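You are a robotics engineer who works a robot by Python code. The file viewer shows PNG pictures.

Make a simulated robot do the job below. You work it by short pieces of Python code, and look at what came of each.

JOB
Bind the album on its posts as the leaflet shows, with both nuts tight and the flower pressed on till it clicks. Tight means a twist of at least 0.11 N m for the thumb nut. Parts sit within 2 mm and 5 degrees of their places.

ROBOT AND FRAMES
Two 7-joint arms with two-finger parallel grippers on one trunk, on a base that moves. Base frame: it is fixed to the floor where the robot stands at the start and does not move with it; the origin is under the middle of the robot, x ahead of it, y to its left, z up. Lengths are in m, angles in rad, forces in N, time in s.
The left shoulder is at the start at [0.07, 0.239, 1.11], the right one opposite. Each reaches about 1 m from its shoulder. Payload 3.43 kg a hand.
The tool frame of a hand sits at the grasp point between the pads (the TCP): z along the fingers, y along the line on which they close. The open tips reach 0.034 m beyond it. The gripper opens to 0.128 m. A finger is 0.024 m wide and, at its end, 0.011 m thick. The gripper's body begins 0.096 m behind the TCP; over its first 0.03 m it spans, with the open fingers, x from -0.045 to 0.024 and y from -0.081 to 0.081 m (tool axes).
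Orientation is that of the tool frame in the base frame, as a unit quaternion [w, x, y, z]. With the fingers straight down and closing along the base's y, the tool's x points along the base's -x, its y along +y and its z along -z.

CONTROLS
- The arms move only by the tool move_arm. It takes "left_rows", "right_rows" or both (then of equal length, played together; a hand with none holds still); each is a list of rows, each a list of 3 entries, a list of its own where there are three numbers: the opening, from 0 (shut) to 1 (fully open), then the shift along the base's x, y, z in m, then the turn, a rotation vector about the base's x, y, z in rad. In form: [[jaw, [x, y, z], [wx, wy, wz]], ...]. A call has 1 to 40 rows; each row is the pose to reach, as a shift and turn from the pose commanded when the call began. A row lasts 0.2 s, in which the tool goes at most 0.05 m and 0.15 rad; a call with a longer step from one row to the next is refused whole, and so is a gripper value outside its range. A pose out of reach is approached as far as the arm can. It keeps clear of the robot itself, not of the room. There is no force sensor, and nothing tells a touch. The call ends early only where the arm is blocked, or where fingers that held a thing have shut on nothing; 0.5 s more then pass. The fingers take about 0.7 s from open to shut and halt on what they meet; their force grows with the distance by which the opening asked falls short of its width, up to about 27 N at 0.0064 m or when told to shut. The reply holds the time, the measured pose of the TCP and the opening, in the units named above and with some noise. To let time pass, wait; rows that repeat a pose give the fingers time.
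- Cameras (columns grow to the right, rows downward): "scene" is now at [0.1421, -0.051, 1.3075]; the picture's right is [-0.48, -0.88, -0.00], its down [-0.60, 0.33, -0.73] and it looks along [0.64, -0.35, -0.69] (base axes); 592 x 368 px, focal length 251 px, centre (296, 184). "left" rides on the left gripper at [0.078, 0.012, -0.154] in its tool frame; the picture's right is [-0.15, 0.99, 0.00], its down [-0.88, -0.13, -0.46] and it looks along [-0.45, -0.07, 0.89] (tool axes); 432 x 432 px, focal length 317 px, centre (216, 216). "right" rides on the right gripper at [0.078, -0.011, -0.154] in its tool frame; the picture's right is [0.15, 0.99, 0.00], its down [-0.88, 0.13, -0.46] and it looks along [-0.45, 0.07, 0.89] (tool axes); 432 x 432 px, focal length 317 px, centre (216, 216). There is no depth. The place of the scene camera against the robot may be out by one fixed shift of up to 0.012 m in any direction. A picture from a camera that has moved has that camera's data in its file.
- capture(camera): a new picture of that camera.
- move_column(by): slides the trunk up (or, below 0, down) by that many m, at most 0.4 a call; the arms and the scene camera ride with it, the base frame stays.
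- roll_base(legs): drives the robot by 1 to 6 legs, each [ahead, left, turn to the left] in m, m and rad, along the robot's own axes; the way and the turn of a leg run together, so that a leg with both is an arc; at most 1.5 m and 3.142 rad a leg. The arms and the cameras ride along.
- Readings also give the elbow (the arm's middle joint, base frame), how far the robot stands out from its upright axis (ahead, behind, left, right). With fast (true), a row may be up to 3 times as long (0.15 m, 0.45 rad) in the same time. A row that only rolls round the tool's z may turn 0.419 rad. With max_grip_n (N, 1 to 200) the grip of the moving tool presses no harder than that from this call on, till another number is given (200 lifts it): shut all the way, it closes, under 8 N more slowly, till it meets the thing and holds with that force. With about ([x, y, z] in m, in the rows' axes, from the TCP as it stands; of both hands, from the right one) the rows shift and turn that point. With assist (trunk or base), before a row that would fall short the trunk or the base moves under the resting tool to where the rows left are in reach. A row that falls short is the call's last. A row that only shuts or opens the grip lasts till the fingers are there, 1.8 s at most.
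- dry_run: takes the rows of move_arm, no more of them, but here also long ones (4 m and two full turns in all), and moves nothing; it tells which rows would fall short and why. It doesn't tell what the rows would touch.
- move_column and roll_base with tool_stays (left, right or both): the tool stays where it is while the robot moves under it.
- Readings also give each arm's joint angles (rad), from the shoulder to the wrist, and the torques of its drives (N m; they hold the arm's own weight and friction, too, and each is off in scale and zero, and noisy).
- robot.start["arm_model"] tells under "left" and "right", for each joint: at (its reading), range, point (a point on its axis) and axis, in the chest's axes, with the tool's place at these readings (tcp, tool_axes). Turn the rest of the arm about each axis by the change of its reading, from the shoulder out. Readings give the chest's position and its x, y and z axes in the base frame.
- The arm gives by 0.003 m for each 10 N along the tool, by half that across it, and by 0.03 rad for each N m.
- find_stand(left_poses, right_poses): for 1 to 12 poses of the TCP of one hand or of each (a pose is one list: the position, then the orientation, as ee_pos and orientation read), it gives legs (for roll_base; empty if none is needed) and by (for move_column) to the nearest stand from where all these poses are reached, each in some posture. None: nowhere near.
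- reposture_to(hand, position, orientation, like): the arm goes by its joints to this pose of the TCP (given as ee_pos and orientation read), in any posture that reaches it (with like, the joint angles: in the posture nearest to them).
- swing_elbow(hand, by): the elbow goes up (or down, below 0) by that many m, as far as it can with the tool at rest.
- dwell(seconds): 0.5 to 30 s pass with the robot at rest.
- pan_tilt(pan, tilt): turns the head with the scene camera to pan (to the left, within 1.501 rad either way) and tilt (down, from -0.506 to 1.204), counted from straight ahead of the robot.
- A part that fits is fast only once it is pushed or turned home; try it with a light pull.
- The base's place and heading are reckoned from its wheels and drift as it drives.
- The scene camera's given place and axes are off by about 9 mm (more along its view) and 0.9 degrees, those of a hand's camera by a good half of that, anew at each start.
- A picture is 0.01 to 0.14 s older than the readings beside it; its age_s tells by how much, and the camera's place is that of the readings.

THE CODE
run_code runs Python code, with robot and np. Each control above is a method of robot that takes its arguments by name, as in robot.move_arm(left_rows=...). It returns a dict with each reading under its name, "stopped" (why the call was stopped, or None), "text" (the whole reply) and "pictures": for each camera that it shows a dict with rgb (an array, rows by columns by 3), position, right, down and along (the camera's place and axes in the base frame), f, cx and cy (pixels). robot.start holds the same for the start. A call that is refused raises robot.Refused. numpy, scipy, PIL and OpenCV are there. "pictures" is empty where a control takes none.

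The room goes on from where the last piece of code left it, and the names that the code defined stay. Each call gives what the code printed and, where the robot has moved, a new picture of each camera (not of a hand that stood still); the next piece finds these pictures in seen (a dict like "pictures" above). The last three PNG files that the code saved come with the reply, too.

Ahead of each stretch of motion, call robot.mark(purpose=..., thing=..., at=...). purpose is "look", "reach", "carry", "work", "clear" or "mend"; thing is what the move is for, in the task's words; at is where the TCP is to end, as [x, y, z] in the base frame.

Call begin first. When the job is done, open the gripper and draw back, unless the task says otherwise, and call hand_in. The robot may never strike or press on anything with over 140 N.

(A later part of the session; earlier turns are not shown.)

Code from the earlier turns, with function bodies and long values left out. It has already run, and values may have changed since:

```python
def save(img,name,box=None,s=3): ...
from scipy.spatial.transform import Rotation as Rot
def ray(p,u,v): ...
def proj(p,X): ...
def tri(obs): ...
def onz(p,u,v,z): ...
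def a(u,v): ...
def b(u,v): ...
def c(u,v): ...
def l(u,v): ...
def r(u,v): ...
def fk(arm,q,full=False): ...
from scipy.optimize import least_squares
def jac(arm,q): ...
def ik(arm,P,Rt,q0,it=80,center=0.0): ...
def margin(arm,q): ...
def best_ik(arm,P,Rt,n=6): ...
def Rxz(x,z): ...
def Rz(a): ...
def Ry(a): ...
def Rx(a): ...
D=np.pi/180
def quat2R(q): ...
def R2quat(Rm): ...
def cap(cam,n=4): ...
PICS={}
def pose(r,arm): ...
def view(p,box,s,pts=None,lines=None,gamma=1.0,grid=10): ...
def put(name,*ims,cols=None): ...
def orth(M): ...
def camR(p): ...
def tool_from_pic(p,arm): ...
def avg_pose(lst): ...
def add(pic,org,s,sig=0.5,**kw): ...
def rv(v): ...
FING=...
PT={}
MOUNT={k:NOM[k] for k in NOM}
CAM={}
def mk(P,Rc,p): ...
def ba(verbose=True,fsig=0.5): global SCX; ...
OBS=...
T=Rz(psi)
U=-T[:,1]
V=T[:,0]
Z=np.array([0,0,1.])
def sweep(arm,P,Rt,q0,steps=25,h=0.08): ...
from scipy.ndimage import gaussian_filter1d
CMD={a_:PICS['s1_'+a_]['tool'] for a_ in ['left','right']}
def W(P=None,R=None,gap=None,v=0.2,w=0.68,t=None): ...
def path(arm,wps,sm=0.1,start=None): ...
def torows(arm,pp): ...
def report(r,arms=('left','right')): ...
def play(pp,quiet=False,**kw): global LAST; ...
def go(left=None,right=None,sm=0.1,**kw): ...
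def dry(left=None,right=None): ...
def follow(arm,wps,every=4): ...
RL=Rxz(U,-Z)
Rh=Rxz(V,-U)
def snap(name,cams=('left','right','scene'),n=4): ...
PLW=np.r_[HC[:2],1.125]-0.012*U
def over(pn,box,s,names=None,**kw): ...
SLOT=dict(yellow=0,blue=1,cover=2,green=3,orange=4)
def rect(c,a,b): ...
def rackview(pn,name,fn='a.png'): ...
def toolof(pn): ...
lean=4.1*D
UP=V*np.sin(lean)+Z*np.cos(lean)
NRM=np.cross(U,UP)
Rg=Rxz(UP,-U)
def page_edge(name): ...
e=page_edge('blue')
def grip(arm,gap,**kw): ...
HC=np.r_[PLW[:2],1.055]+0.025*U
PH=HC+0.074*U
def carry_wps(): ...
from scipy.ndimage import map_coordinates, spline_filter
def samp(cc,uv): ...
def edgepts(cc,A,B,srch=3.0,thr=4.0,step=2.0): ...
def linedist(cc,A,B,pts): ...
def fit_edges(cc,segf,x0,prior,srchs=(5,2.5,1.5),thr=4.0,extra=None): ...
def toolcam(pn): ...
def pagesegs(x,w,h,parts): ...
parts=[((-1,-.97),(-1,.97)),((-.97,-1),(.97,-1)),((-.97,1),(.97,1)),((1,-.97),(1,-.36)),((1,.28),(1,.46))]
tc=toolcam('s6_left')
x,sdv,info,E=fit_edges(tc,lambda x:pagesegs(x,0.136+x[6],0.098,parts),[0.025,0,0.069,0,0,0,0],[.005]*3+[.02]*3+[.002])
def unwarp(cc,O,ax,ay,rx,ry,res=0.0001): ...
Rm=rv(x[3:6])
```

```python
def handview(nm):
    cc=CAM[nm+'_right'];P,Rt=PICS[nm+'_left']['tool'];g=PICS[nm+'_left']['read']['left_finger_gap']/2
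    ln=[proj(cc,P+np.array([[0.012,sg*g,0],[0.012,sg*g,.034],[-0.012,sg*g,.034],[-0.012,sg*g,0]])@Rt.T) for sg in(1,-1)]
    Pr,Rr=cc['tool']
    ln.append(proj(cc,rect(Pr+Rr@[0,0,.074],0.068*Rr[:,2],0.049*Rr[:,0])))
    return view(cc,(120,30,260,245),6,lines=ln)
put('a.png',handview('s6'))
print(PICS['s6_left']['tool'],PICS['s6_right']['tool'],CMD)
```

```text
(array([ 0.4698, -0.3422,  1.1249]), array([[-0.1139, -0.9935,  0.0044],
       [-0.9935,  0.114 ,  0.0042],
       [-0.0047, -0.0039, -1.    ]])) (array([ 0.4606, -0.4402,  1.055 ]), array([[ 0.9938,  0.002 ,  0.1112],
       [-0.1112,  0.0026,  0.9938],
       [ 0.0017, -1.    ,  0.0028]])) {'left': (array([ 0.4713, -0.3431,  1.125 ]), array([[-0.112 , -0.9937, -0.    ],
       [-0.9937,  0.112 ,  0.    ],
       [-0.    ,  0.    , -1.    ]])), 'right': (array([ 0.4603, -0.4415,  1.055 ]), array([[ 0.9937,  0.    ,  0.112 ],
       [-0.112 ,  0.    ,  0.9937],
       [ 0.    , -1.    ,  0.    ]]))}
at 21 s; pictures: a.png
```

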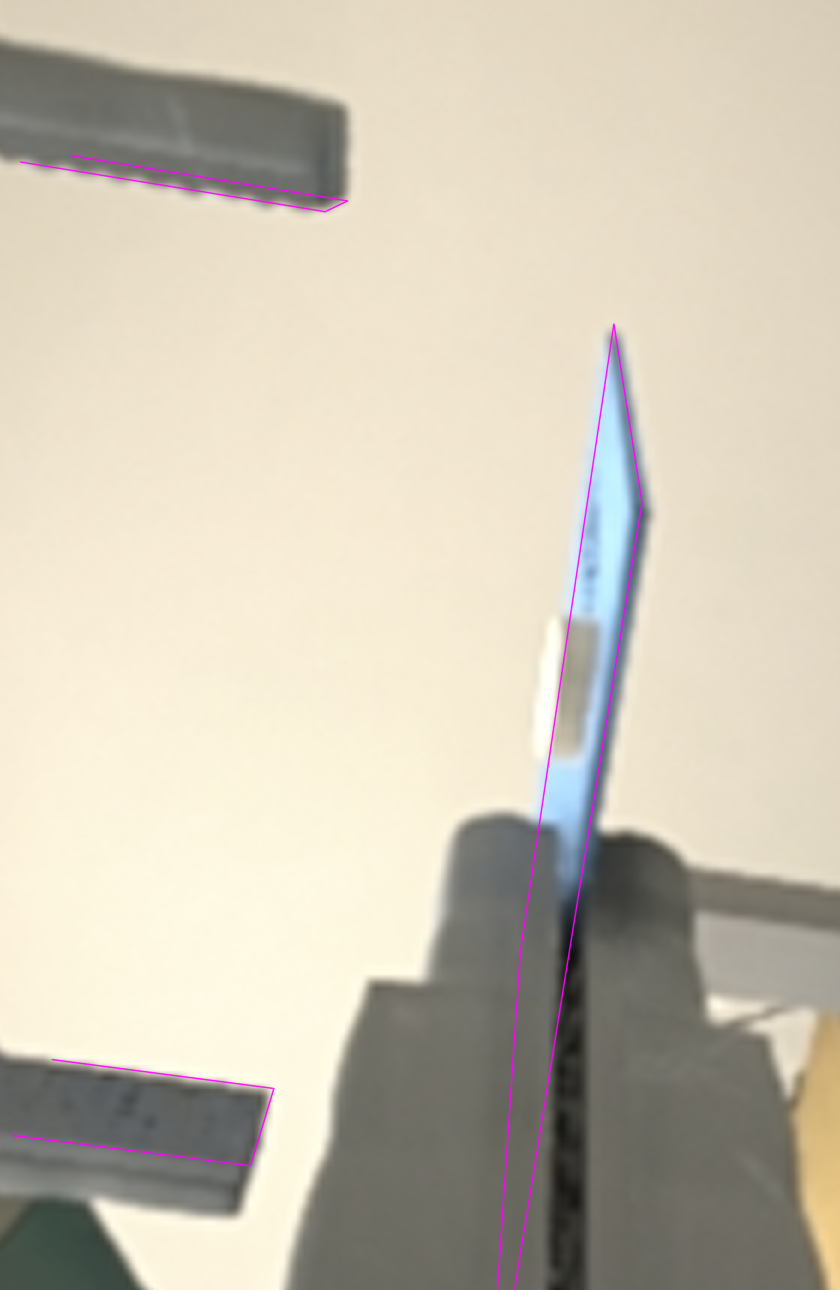

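```python
FING={a_:[((X[0],np.sign(X[1])*0.0648,X[2]),uv) for X,uv in FING[a_]] for a_ in FING}
sd=ba()
for k in ['bNL','bNR','bFL','bFR','pNt','pFt','tNR','s1N','s1F','yTL','yTR','uTL','uTR']: print(k,PT[k],T.T@PT[k])
tc=toolcam('s6_left')
x,sdv,info,E=fit_edges(tc,lambda x:pagesegs(x,0.136,0.098,parts),[0.025,0,0.069,0,0,0],[.005]*3+[.02]*3);print(x,sdv,info)
```

```text
cost 92.76105608273214 688
L [-0.0003 -0.0001  0.0038  0.0048 -0.0026 -0.0068] [0.0004 0.0004 0.0007 0.0016 0.0018 0.0015]
R [-0.0005  0.0021  0.0022 -0.0175 -0.0013 -0.0009] [0.0004 0.0004 0.0007 0.0017 0.0016 0.0016]
S [-0.002  -0.0029 -0.0064 -0.001  -0.0025  0.0138] base [0.0008 0.0008 0.0028] [ 0.0009  0.0037  0.0026 -0.    ]
s0_left rms 0.35 [ 0.0001  0.0001 -0.0001 -0.0003  0.0002  0.0002] []
s0_right rms 0.3 [-0.     -0.0002 -0.0002 -0.0008  0.0007 -0.0003] [('pNb', array([-0.2, -1.3]))]
s0_scene rms 0.31 [-0.0002  0.0002  0.0001 -0.0009 -0.      0.0006] []
s1_left rms 0.2 [-0.0007  0.0001 -0.0001 -0.0005  0.0003  0.0006] []
s1_right rms 0.37 [-0.0003  0.0002 -0.0004  0.0001  0.0001 -0.    ] []
s1_scene rms 0.24 [ 0.0002 -0.0001  0.      0.0011  0.0004 -0.0009] []
s3_left rms 0.15 [-0.0003 -0.0001  0.0008 -0.      0.0004 -0.0005] []
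s3_right rms 0.37 [ 0.0006 -0.0002 -0.0006 -0.0017 -0.0004 -0.001 ] [('stud', array([ 1.4, -0.3]))]
s4_right rms 0.39 [0.0006 0.0001 0.0009 0.0001 0.0007 0.0002] []
bNL [ 0.3771 -0.2673  0.8327] [ 0.4047 -0.2234  0.8327]
bNR [ 0.3617 -0.4057  0.8327] [ 0.4049 -0.3626  0.8327]
bFL [ 0.4779 -0.2784  0.8327] [ 0.5061 -0.2231  0.8327]
bFR [ 0.4631 -0.4174  0.8326] [ 0.507  -0.3628  0.8326]
pNt [ 0.395  -0.2787  0.8629] [ 0.4238 -0.2327  0.8629]
pFt [ 0.4587 -0.2861  0.8629] [ 0.4879 -0.2329  0.8629]
tNR [ 0.289  -0.6678  0.7989] [ 0.362  -0.6312  0.7989]
s1N [ 0.6061 -0.2825  0.8172] [ 0.6339 -0.2128  0.8172]
s1F [ 0.6699 -0.2896  0.8172] [ 0.6981 -0.2127  0.8172]
yTL [ 0.3829 -0.5006  0.9062] [ 0.4366 -0.4546  0.9062]
yTR [ 0.3677 -0.6361  0.9055] [ 0.4366 -0.5909  0.9055]
uTL [ 0.4241 -0.5053  0.9168] [ 0.478  -0.4546  0.9168]
uTR [ 0.4088 -0.6404  0.9169] [ 0.4779 -0.5906  0.9169]
[ 0.027  -0.0015  0.07   -0.003   0.0038 -0.0056] [0.     0.     0.0001 0.0028 0.0015 0.0005] [(60.0, 0.0, 0.15), (96.0, -0.01, 0.16), (99.0, 0.01, 0.14), (24.0, 0.06, 0.19), (7.0, -0.31, 0.47)]
at 21 s; pictures: none, as the robot has not moved
```

```python
def toolmove(arm,d,w=(0,0,0)):
    P,Rt=CMD[arm];return P+Rt@np.array(d),Rt@rv(w)
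Pn,Rn=toolmove('left',[0.0015,-0.0013,0.0425],[0,0,-0.0056])
robot.mark(purpose='reach',thing='blue page',at=Pn.tolist())
go(left=[W(Pn,Rn,0.114,v=0.1)])
snap('s7',('left','right'))
parts2=[((-1,-.7),(-1,.7)),((-.1,-1),(.97,-1)),((-.1,1),(.97,1))]
tc=toolcam('s7_left')
x,sdv,info,E=fit_edges(tc,lambda x:pagesegs(x,0.136,0.098,parts2),[0.0255,0,0.0275,0,0,0],[.003]*3+[.005]*3);print(x,sdv,info)
put('a.png',handview('s7'));put('b.png',view(tc,(0,0,432,340),3,pts=np.vstack(E)))
```

```text
t 22.5 stopped None chest z 1.1088
left pos [ 0.4712 -0.3427  1.0821] err mm [-1.3  2.  -0.4] rot mrad [-1.3  1.5 -0.9] gap 0.1161 
   q [2.159, 0.241, -1.689, 1.843, -1.016, 1.456, -0.148] tau [25.02, 1.99, 5.31, -2.54, 0.36, -0.61, 0.02] elbow [0.4256, -0.0083, 1.3451]
[ 0.0256 -0.0007  0.0276  0.0042 -0.0027  0.0027] [0.0002 0.     0.0001 0.0027 0.0024 0.0007] [(51.0, -0.0, 0.13), (71.0, -0.0, 0.22), (74.0, -0.02, 0.1)]
at 22 s; pictures: scene, left, a.png, b.png
```

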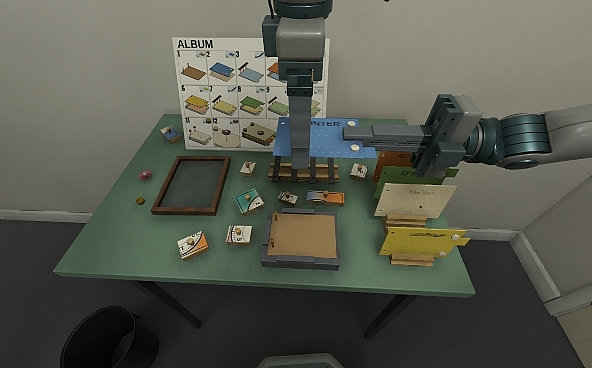

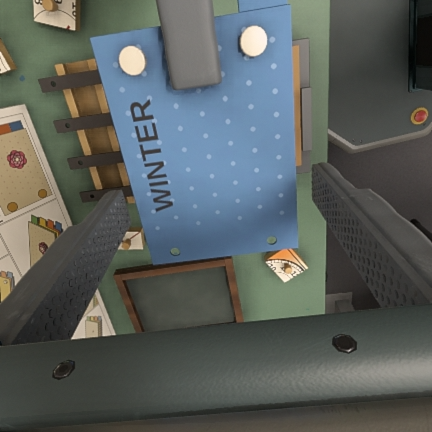

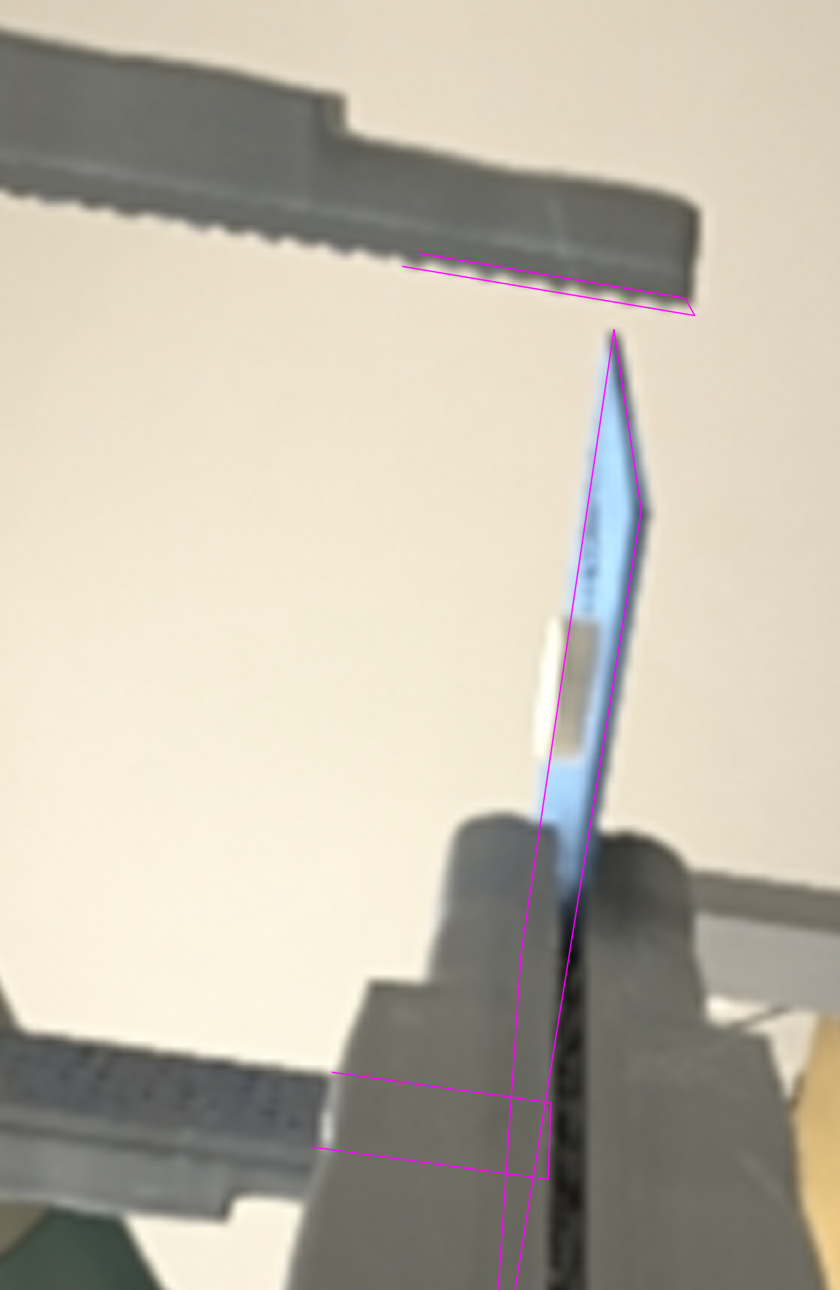

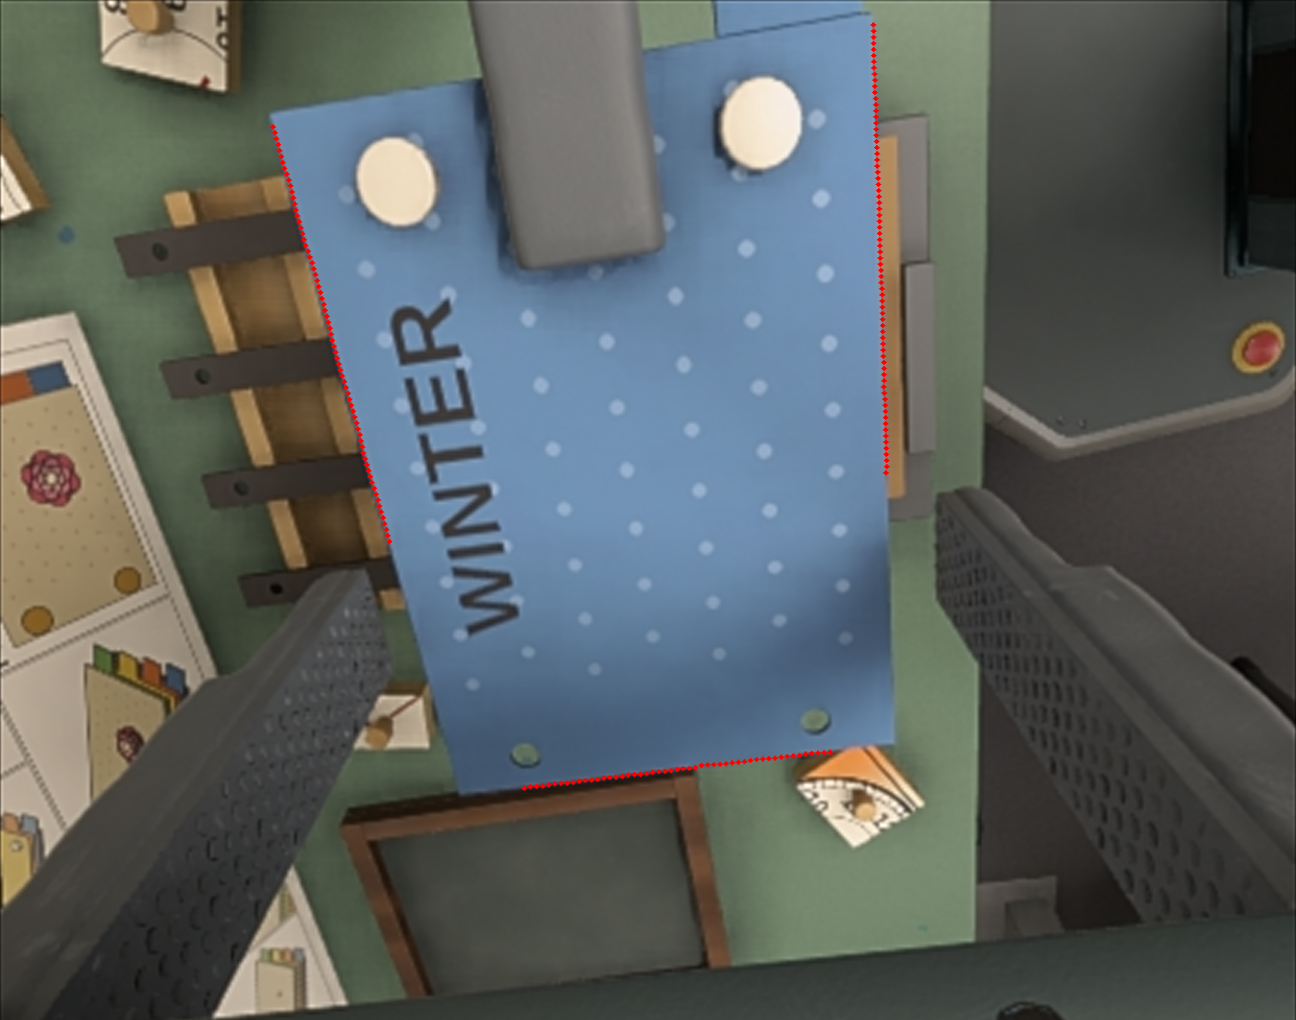

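```python
r=grip('left',0.0,max_grip_n=18)
assert 0.093<r['left_finger_gap']<0.1
robot.mark(purpose='clear',thing='blue page',at=(PH+0.07*U).tolist())
r=grip('right',0.022)
snap('s8',('left','right'))
parts3=parts2+[((1,-.97),(1,-.36)),((1,.28),(1,.46))]
tc=toolcam('s8_left')
x,sdv,info,E=fit_edges(tc,lambda x:pagesegs(x,0.136,0.098,parts3),[0.0255,0,0.0275,0,0,0],[.003]*3+[.02]*3);print(x,sdv,info)
put('a.png',handview('s8'))
```

```text
t 23.7 stopped None chest z 1.1088
left pos [ 0.4714 -0.3427  1.0825] err mm [-1.1  2.   0. ] rot mrad [ 1.3 -1.5  0.6] gap 0.0972 
   q [2.159, 0.239, -1.691, 1.841, -1.014, 1.457, -0.147] tau [25.05, 1.88, 5.88, -2.49, 0.82, -0.45, -0.16] elbow [0.4265, -0.009, 1.3399]
t 24.3 stopped None chest z 1.1088
right pos [ 0.4607 -0.4405  1.0562] err mm [0.4 1.  1.2] rot mrad [6.  5.3 4.7] gap 0.0219 
   q [-0.885, 2.124, 0.496, 2.299, 0.932, 0.661, -1.073] tau [16.9, 9.3, 8.86, -1.09, 0.34, 0.86, 0.0] elbow [0.2771, -0.9119, 1.2381]
[ 0.0259  0.0002  0.0273  0.0047 -0.0043  0.002 ] [0.     0.     0.     0.0029 0.001  0.0006] [(51.0, 0.0, 0.13), (71.0, -0.0, 0.08), (74.0, -0.01, 0.08), (30.0, 0.03, 0.16), (9.0, -0.12, 0.21)]
at 24 s; pictures: scene, right, left, a.png
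```

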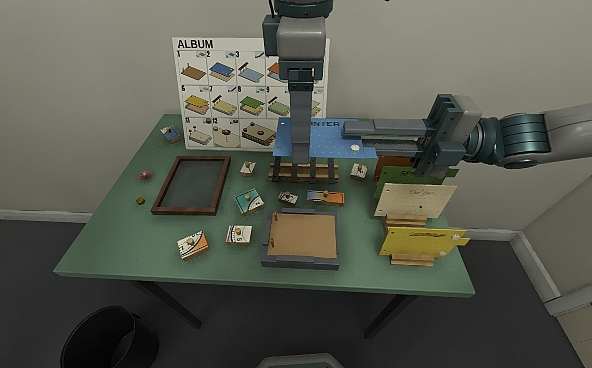

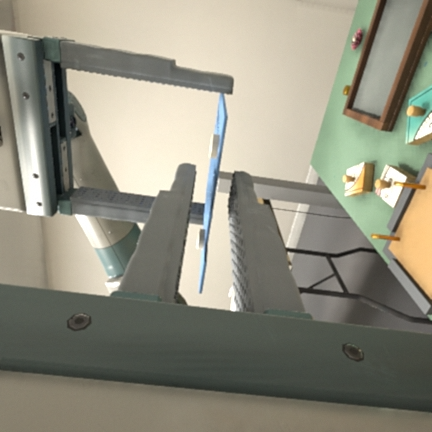

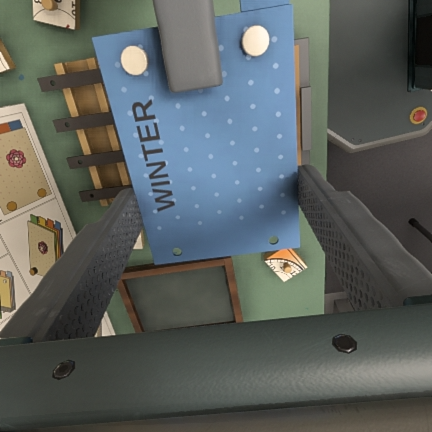

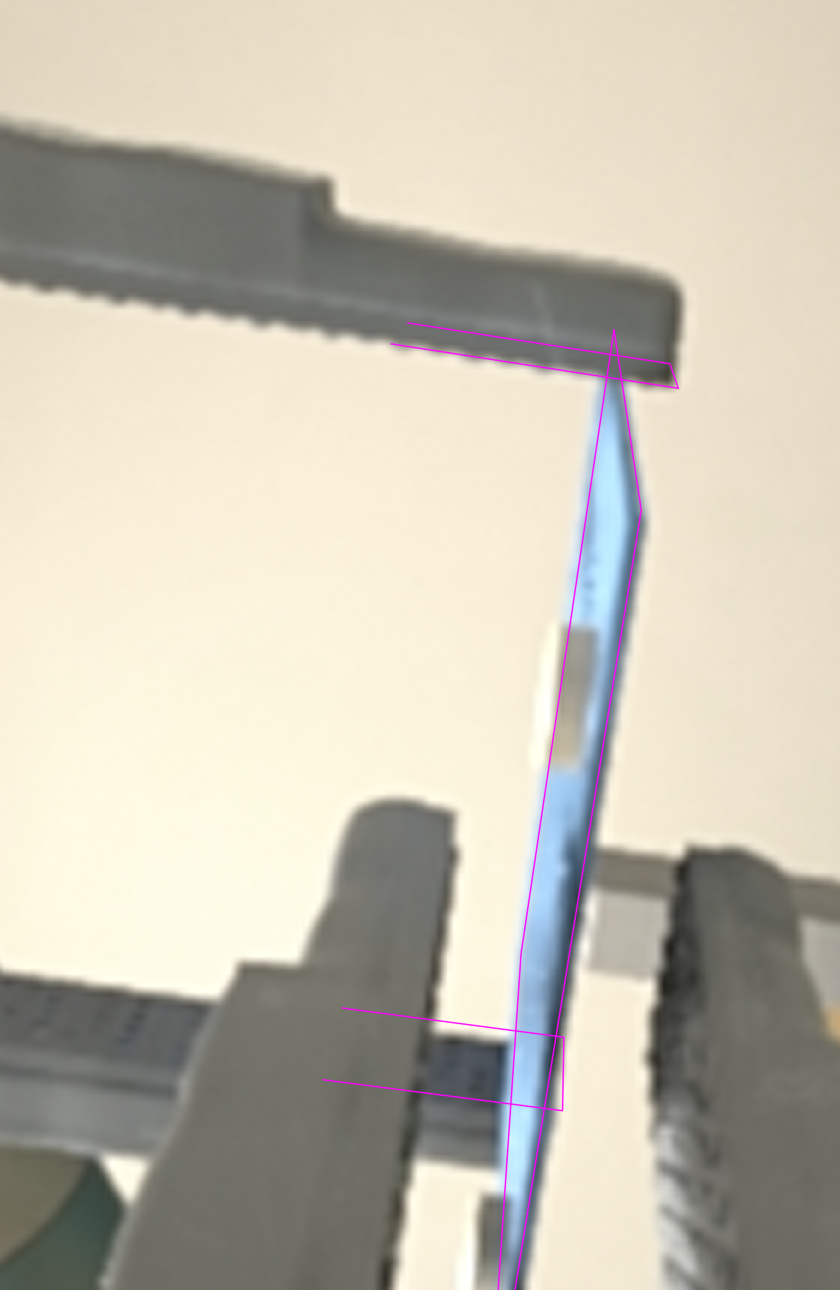

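```python
PM=(PT['pNt']+PT['pFt'])/2;dv=PT['pFt']-PT['pNt'];print(PM,np.arctan2(dv[1],dv[0])/D)
def hole_in_tool(x,hx=-0.06): return x[:3]+rv(x[3:6])@[hx,0,0]
hb=hole_in_tool(x);print(hb)
Phov=PM+0.03*U+(0.008+0.002)*Z-RL@hb
def back_wps(nxt):
    e=page_edge(nxt);top=e+0.085*U;top=top+UP*(1.03-top[2])/UP[2]
    return [W(PH+0.07*U,v=0.15),W(top,Rg),W(e+0.085*U+0.005*UP),W(e+0.062*U,v=0.12)]
robot.mark(purpose='carry',thing='blue page',at=(Phov-0.03*U-0.03*Z).tolist())
wl=[W(t=0.8),W(Phov+0.03*Z,RL),W(Phov,v=0.08)]
dry(left=wl,right=back_wps('orange'))
go(left=wl,right=back_wps('orange'))
snap('s9')
put('a.png',over('s9_left',(0,0,432,340),3))
rackview('s9_right','orange','b.png')
```

```text
[ 0.4269 -0.2824  0.8629] -6.647962873731636
[-0.0341  0.0001  0.0271]
20 rows: every row is in reach
t 28.8 stopped None chest z 1.11
left pos [ 0.4169 -0.3458  0.8996] err mm [-2.9  0.3 -0.4] rot mrad [-1.5 -1.3 -0.9] gap 0.0972 
   q [1.963, 0.176, -1.888, 2.135, -1.358, 1.166, 0.166] tau [25.17, 2.32, 5.21, -1.16, 0.4, -0.52, -0.09] elbow [0.469, -0.0325, 1.2628]
right pos [ 0.5232 -0.7156  0.8982] err mm [-0.8 -0.1 -1.1] rot mrad [3.3 3.4 3. ] gap 0.0219 
   q [-1.152, 2.128, 0.131, 1.48, 0.648, 1.518, -2.492] tau [17.79, 9.42, 6.09, -3.02, 0.74, 0.75, 0.16] elbow [0.2927, -0.9181, 1.175]
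at 29 s; pictures: scene, right, left, a.png, b.png
```

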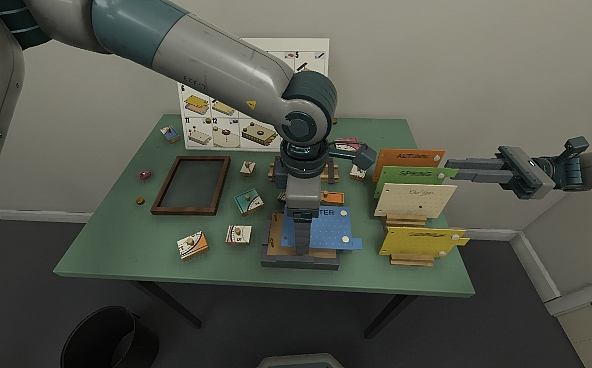

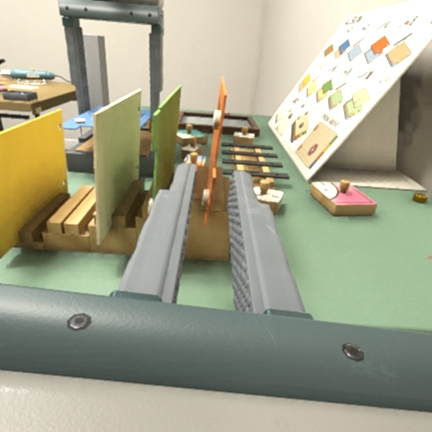

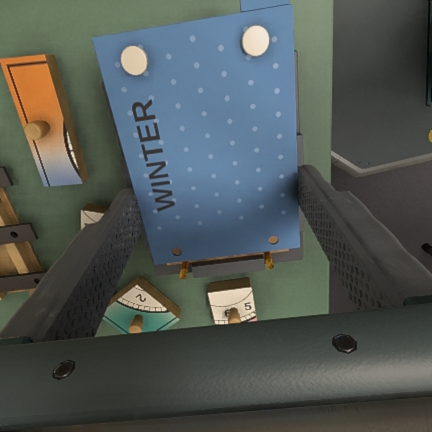

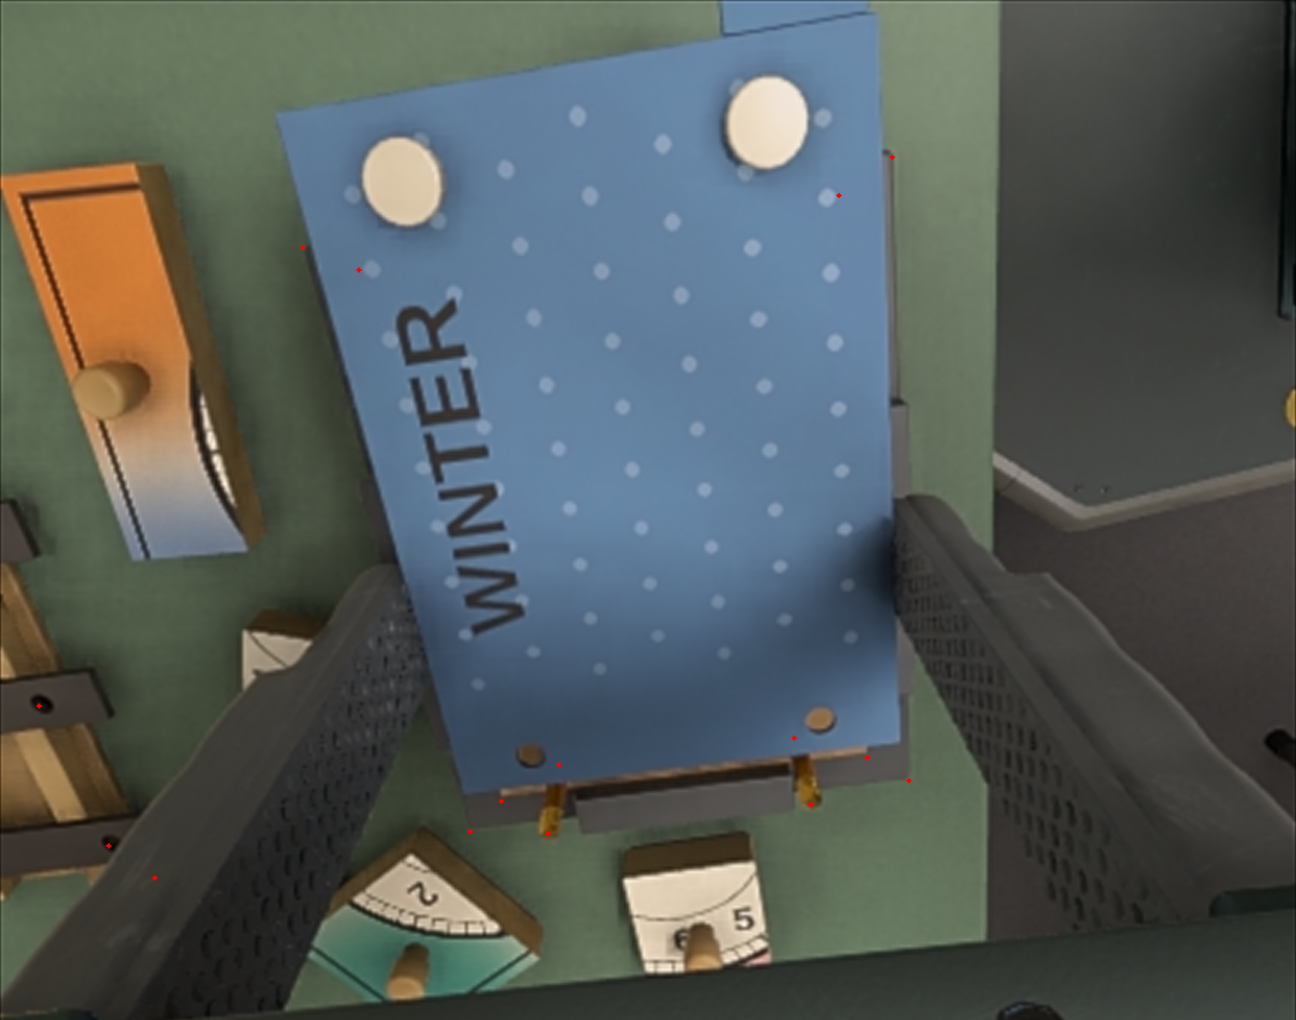

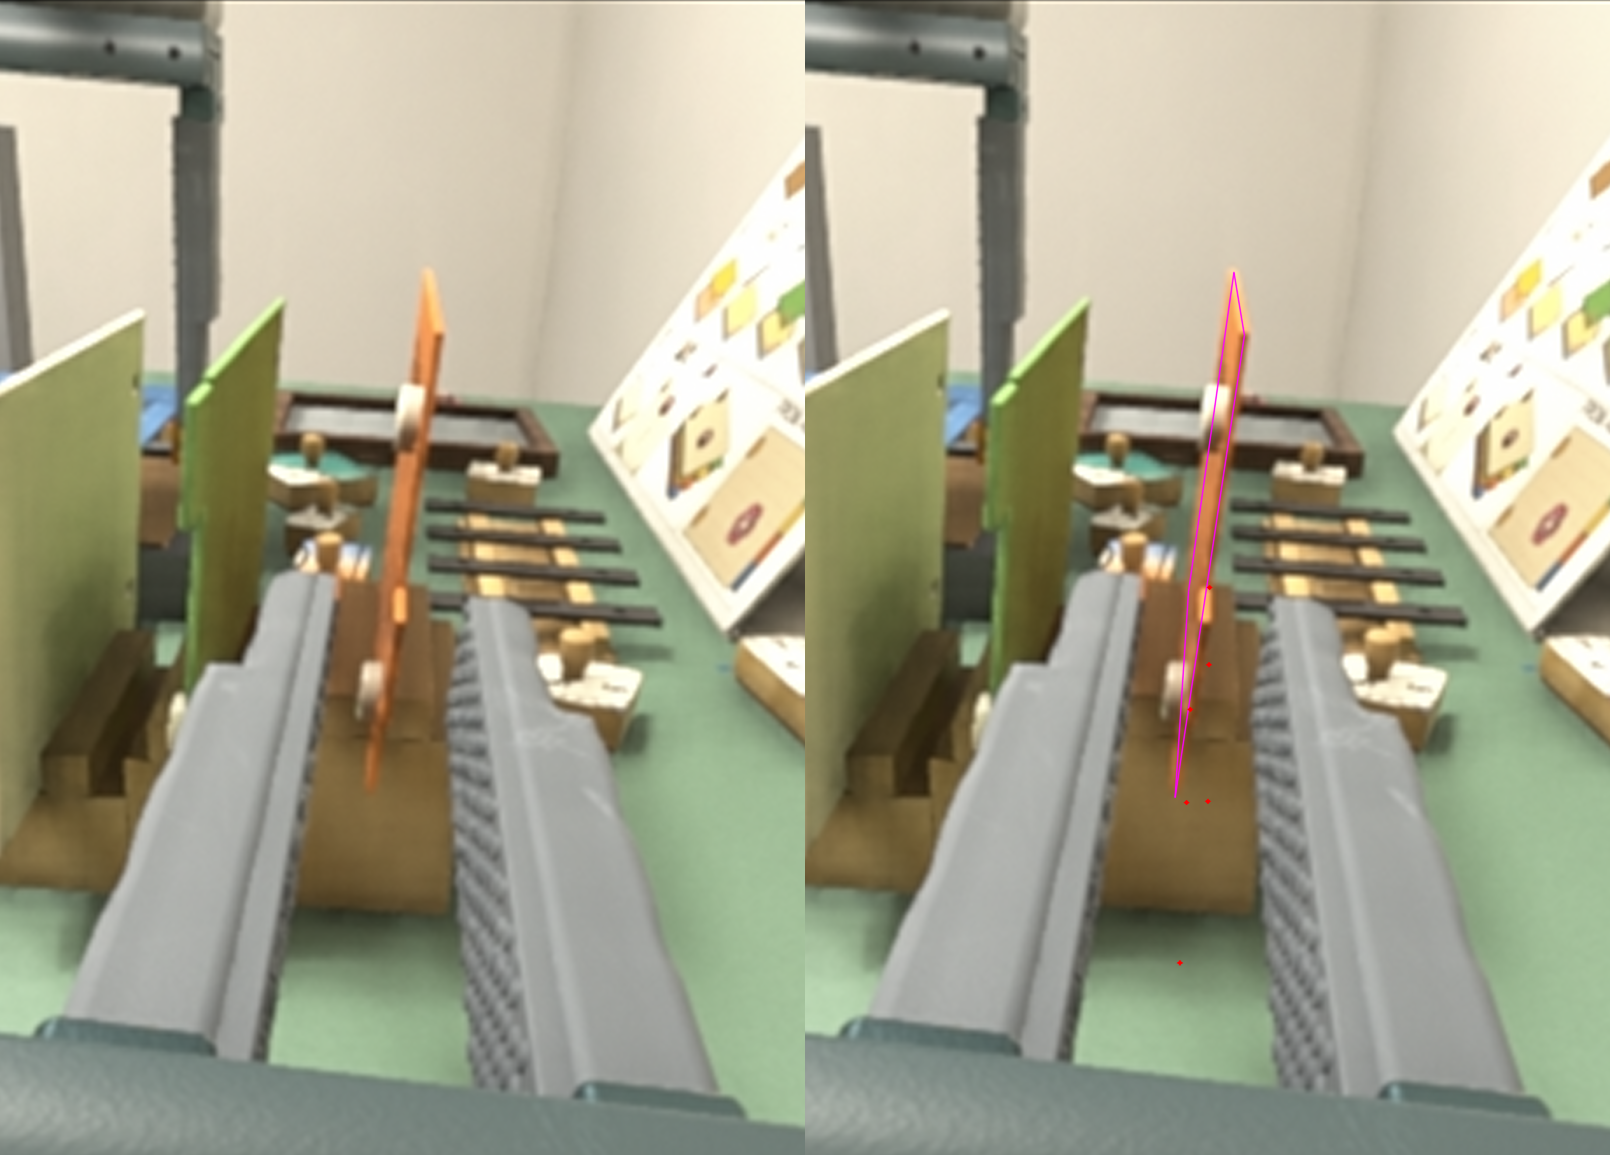

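```python
cc=CAM['s9_left']
put('a.png',view(cc,(150,240,200,290),14,gamma=.6),view(cc,(255,230,305,280),14,gamma=.6))
put('b.png',view(CAM['s8_right'],(360,160,432,260),12,gamma=1.3))
put('c.png',view(CAM['s5_right'],(165,90,205,135),20,gamma=1.3))
```

```text
at 29 s; pictures: a.png, b.png, c.png
```

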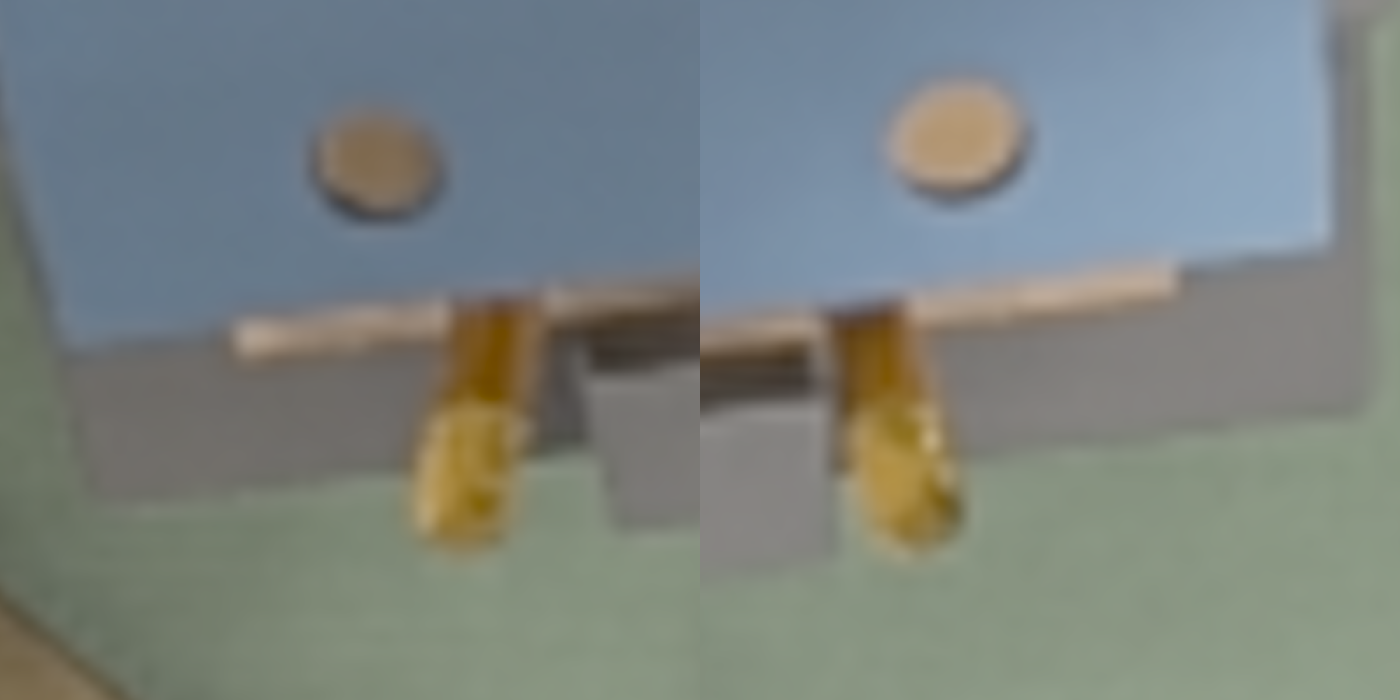

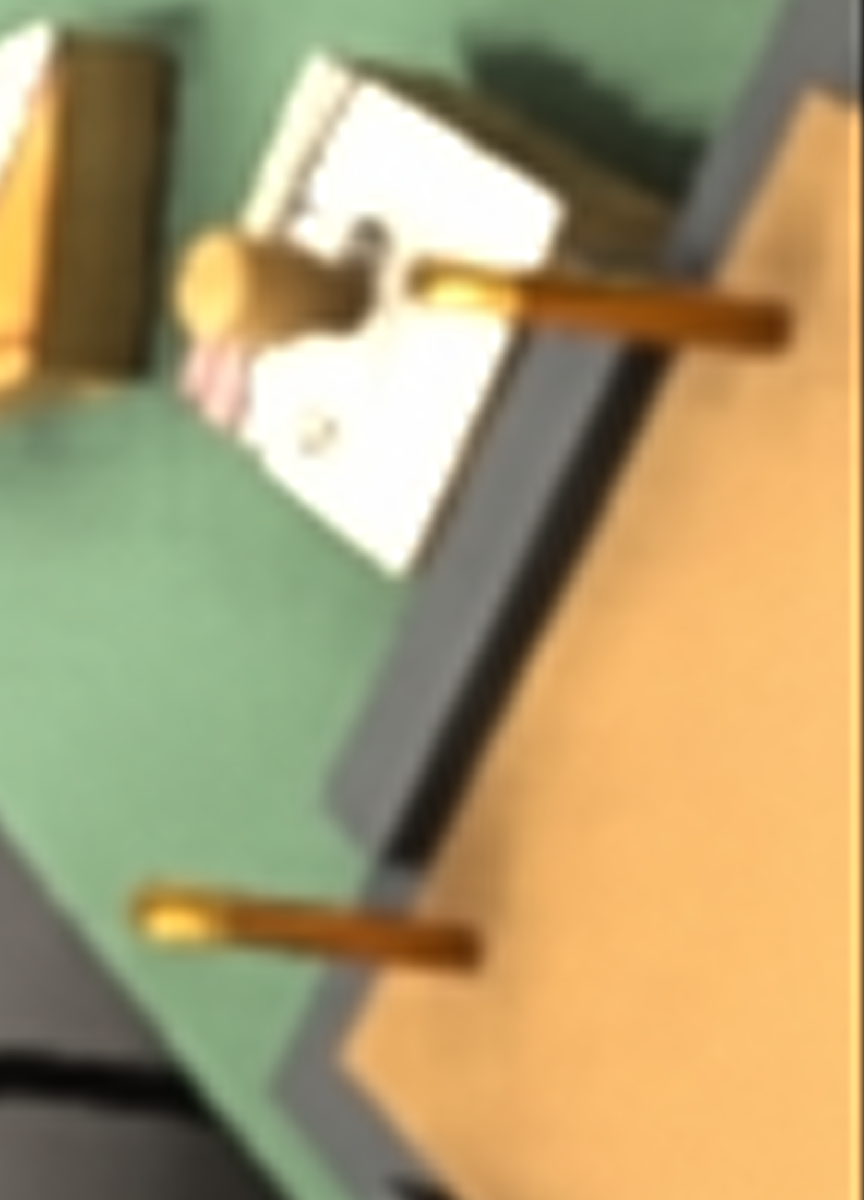

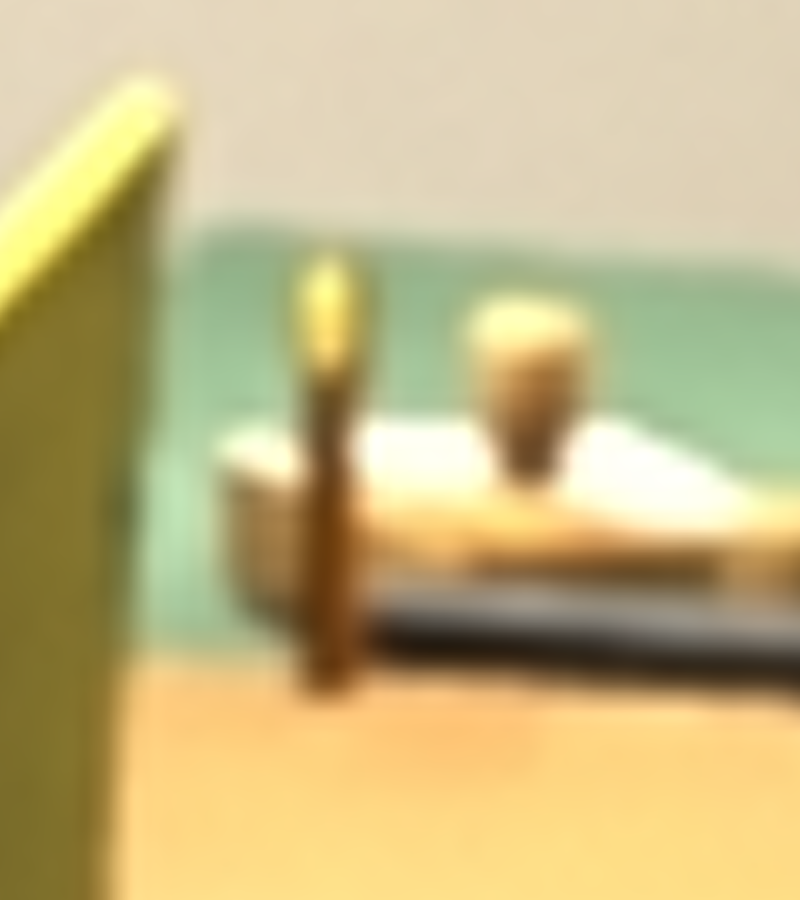

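```python
OBS=[(o[0],o[1],o[2],o[3],0.9) if o[1] in('pNt','pFt') else o for o in OBS]
add('s9_left',(150,240),14,0.25,bFL=(236,362),cFL=(93,507),pFt=(462,521))
add('s9_left',(255,230),14,0.25,bNL=(478,294),cNL=(675,415),pNt=(218,518))
add('s9_left',(0,0),3,0.4,s2N=(42,704),s1N=(111,843),cNR=(894,151))
add('s8_right',(360,160),12,0.35,pFt=(420,283),pFb=(772,325),pNt=(145,910),pNb=(466,950),bNL=(340,1062),bFL=(810,85))
add('s5_right',(165,90),20,0.35,pNt=(331,252),pNb=(326,685))
sd=ba()
for k in ['bNL','bNR','bFL','bFR','pNt','pFt','pNb','pFb','tNR','s1N','s1F']: print(k,PT[k],T.T@PT[k])
parts4=parts2+[((1,-.97),(1,.46))]
tc=toolcam('s9_left')
x,sdv,info,E=fit_edges(tc,lambda x:pagesegs(x,0.136,0.098,parts4),[0.0259,0,0.0273,0,0,0],[.003]*3+[.02]*3,srchs=(2,1.5));print(x,sdv,info)
P,Rt=toolof('s9_left');print('tool-cmd',P-CMD['left'][0],Rot.from_matrix(Rt@CMD['left'][1].T).as_rotvec())
for k,sg in [('pNt',1),('pFt',-1)]:
    h=P+Rt@(x[:3]+rv(x[3:6])@[-0.06,sg*0.032,0]);print(k,'post-hole (V,-U,Z)',T.T@(PT[k]-h))
```

```text
cost 100.89465482760541 740
L [-0.0003 -0.0001  0.0033  0.0053 -0.0029 -0.007 ] [0.0004 0.0004 0.0006 0.0016 0.0017 0.0014]
R [-0.0005  0.0022  0.0018 -0.0173 -0.0015 -0.0013] [0.0004 0.0004 0.0006 0.0015 0.0014 0.0014]
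S [-0.0021 -0.0032 -0.0067 -0.0015 -0.0027  0.0137] base [0.0005 0.0002 0.003 ] [ 0.001   0.0031  0.0029 -0.0004]
s0_left rms 0.38 [ 0.0001  0.     -0.0001 -0.0003  0.0001  0.0001] []
s0_right rms 0.35 [-0.0001 -0.0001 -0.0001 -0.0007  0.0006 -0.0002] [('pNb', array([-0.5, -1.3])), ('pNt', array([0.3, 1.4]))]
s0_scene rms 0.3 [-0.0001  0.0002  0.     -0.0008 -0.      0.0006] []
s1_left rms 0.21 [-0.0008 -0.0002 -0.0002 -0.0007  0.0003  0.0009] []
s1_right rms 0.36 [-0.0003  0.     -0.0004  0.      0.0001 -0.0001] []
s1_scene rms 0.25 [ 0.0002 -0.0001  0.0001  0.0011  0.0004 -0.0009] []
s3_left rms 0.2 [-0.0005 -0.0003  0.0006  0.0001  0.0009 -0.0002] []
s3_right rms 0.37 [ 0.0006 -0.0001 -0.0003 -0.0014 -0.0003 -0.0008] [('stud', array([ 1.4, -0.3]))]
s4_right rms 0.39 [0.0004 0.0002 0.0014 0.0004 0.0009 0.0003] [('pNb', array([-0.2,  1.4]))]
s5_right rms 0.41 [ 0.     -0.     -0.0004 -0.0006  0.     -0.    ] []
s8_right rms 0.17 [ 0.0004 -0.     -0.0006 -0.0003 -0.0003 -0.0003] []
s9_left rms 0.14 [-0.      0.0005  0.0006 -0.0002 -0.0002 -0.0005] []
bNL [ 0.3767 -0.2679  0.8332] [ 0.4044 -0.224   0.8332]
bNR [ 0.3614 -0.4062  0.8332] [ 0.4047 -0.3631  0.8332]
bFL [ 0.4779 -0.2788  0.8332] [ 0.5061 -0.2235  0.8332]
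bFR [ 0.4629 -0.4177  0.8331] [ 0.5067 -0.3633  0.8331]
pNt [ 0.3946 -0.2796  0.8647] [ 0.4235 -0.2336  0.8647]
pFt [ 0.4581 -0.2865  0.8647] [ 0.4874 -0.2334  0.8647]
pNb [ 0.3947 -0.2795  0.8335] [ 0.4236 -0.2335  0.8335]
pFb [ 0.4583 -0.2865  0.8334] [ 0.4875 -0.2333  0.8334]
tNR [ 0.2888 -0.6682  0.7997] [ 0.3619 -0.6316  0.7997]
s1N [ 0.6054 -0.2828  0.8179] [ 0.6333 -0.2132  0.8179]
s1F [ 0.6693 -0.29    0.818 ] [ 0.6976 -0.2132  0.818 ]
[ 0.0258  0.0001  0.027   0.0004 -0.0046  0.0028] [0.     0.0001 0.0001 0.0054 0.0017 0.0006] [(8.0, -0.07, 0.17), (71.0, -0.04, 0.14), (74.0, -0.01, 0.13), (72.0, 0.01, 0.19)]
tool-cmd [-0.0026  0.0017  0.0006] [-0.0007 -0.0004  0.0008]
pNt post-hole (V,-U,Z) [ 0.0023  0.0276 -0.0091]
pFt post-hole (V,-U,Z) [ 0.0022  0.0279 -0.0092]
at 29 s; pictures: none, as the robot has not moved
```

```python
def shift(arm,dv=0,dl=0,dz=0,yaw=0,about=None):
    P,Rt=CMD[arm];c_=P if about is None else P+Rt@np.array(about)
    return c_+Rz(yaw)@(P-c_)+T@np.array([dv,dl,dz]),Rz(yaw)@Rt
hb=hole_in_tool(x);XP=x.copy()
Pn,Rn=shift('left',0.0022,0.0279,-0.0055,0.004,hb)
go(left=[W(Pn,Rn,v=0.06)])
snap('s10',('left',))
cc=CAM['s10_left']
def circ(c_,r_,ax=V,ay=U,n=24):
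    t=np.linspace(0,2*np.pi,n+1)[:,None];return c_+r_*(np.cos(t)*ax+np.sin(t)*ay)
ln=[proj(cc,circ(PT[k],0.0025)) for k in('pNt','pFt')]
put('a.png',view(cc,(160,237,195,272),18,gamma=.5),view(cc,(255,225,290,260),18,gamma=.5),view(cc,(160,237,195,272),18,gamma=.5,lines=ln),view(cc,(255,225,290,260),18,gamma=.5,lines=ln),cols=2)
```

```text
t 30.2 stopped None chest z 1.11
left pos [ 0.4229 -0.318   0.8947] err mm [-2.3  0.6  0.2] rot mrad [-1.5 -1.3 -4.9] gap 0.0972 
   q [1.957, 0.243, -1.909, 2.173, -1.386, 1.166, 0.141] tau [26.25, 1.99, 5.42, -0.4, 0.3, -0.46, -0.02] elbow [0.4641, -0.002, 1.2585]
at 30 s; pictures: scene, left, a.png
```

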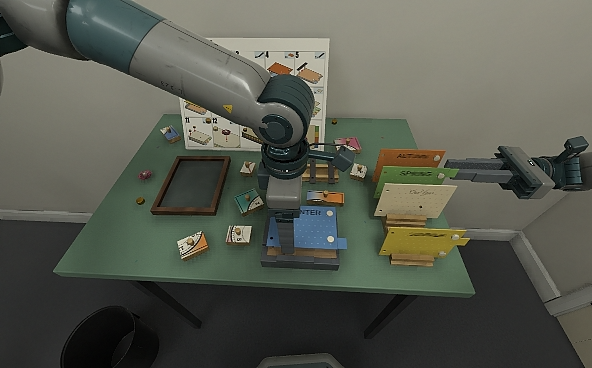

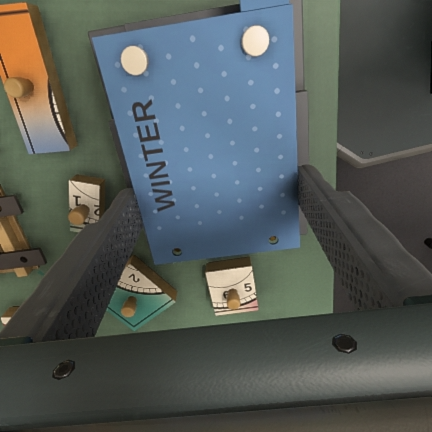

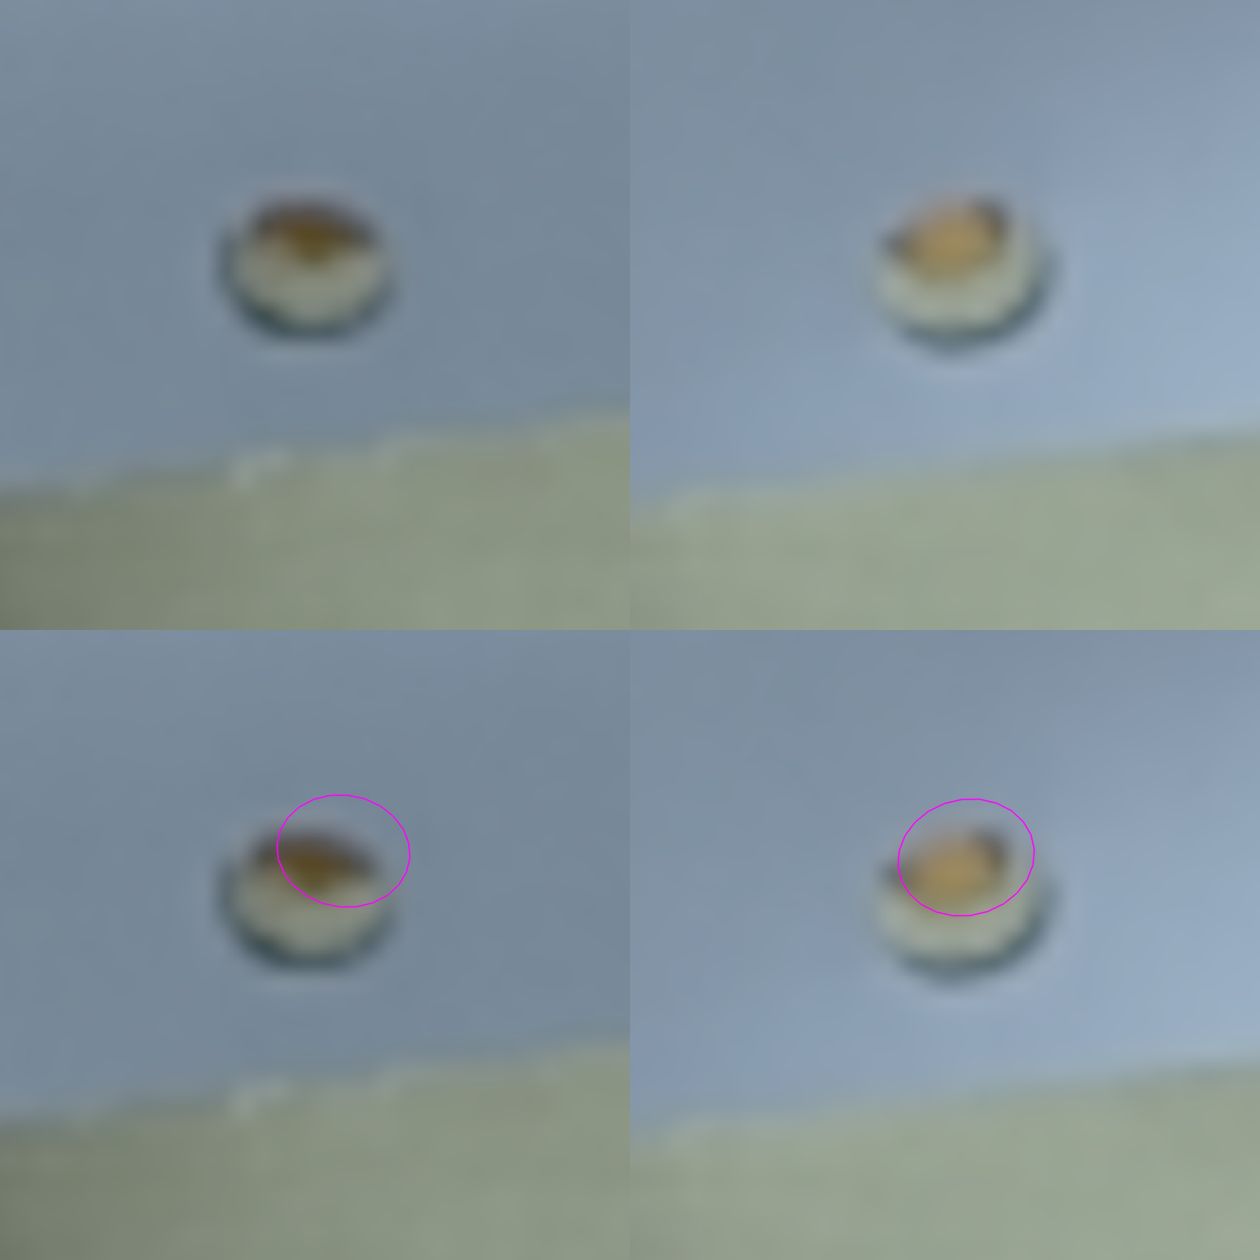

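```python
g,e_=tri([(CAM['s1_left'],223.8,48.8),(CAM['s3_left'],30+1226/4.5,25+257/4.5),(CAM['s9_left'],907/3,405/3),(CAM['s1_scene'],250+385/6,110+914/6)]);print(g,T.T@g,e_)
ALIGN=dict(P=CMD['left'][0]+CMD['left'][1]@hb,R=CMD['left'][1]@rv([0,0,XP[5]]))   # commanded hole-midpoint (page top 3.6 mm over the post tips)
print(ALIGN)
tipz=0.8647+0.0036-0.007
dz=tipz-(g[2]+0.0015);print(dz);assert 0.015<dz<0.027
def holeview(pn,c1=(177,252),c2=(273,240),s=14,h=22,fn='a.png',**kw):
    cc=CAM[pn];put(fn,*[view(cc,(c_[0]-h,c_[1]-h,c_[0]+h,c_[1]+h),s,gamma=.55,**kw) for c_ in(c1,c2)])
go(left=[W(*shift('left',dz=-0.008),v=0.02)])
snap('s11',('left',));holeview('s11_left')
x,sdv,info,E=fit_edges(toolcam('s11_left'),lambda x:pagesegs(x,0.136,0.098,parts4),XP,[.003]*3+[.02]*3,srchs=(3,1.5));print(x,sdv,info)
```

```text
[ 0.354  -0.3598  0.8355] [ 0.3921 -0.3178  0.8355] [array([-0.3,  0. ]), array([ 0.1, -0.1]), array([ 0.2, -0.6]), array([-0.5, -0.2])]
{'P': array([ 0.429 , -0.2846,  0.8678]), 'R': array([[-0.1108, -0.9938,  0.    ],
       [-0.9938,  0.1108,  0.    ],
       [ 0.    ,  0.    , -1.    ]])}
0.02432864124623635
t 31.4 stopped None chest z 1.1103
left pos [ 0.4229 -0.3167  0.8865] err mm [-2.3  1.9 -0. ] rot mrad [-1.5 -1.3 -4.9] gap 0.0972 
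   q [1.951, 0.234, -1.93, 2.173, -1.401, 1.148, 0.148] tau [25.34, 2.24, 4.56, 0.1, 0.33, -0.68, -0.04] elbow [0.4671, -0.0068, 1.2561]
[ 0.0259  0.0002  0.0269  0.0031 -0.0042  0.0022] [0.     0.     0.     0.0032 0.0011 0.0006] [(51.0, -0.0, 0.22), (71.0, -0.0, 0.06), (74.0, -0.02, 0.15), (72.0, 0.02, 0.12)]
at 31 s; pictures: scene, left, a.png
```

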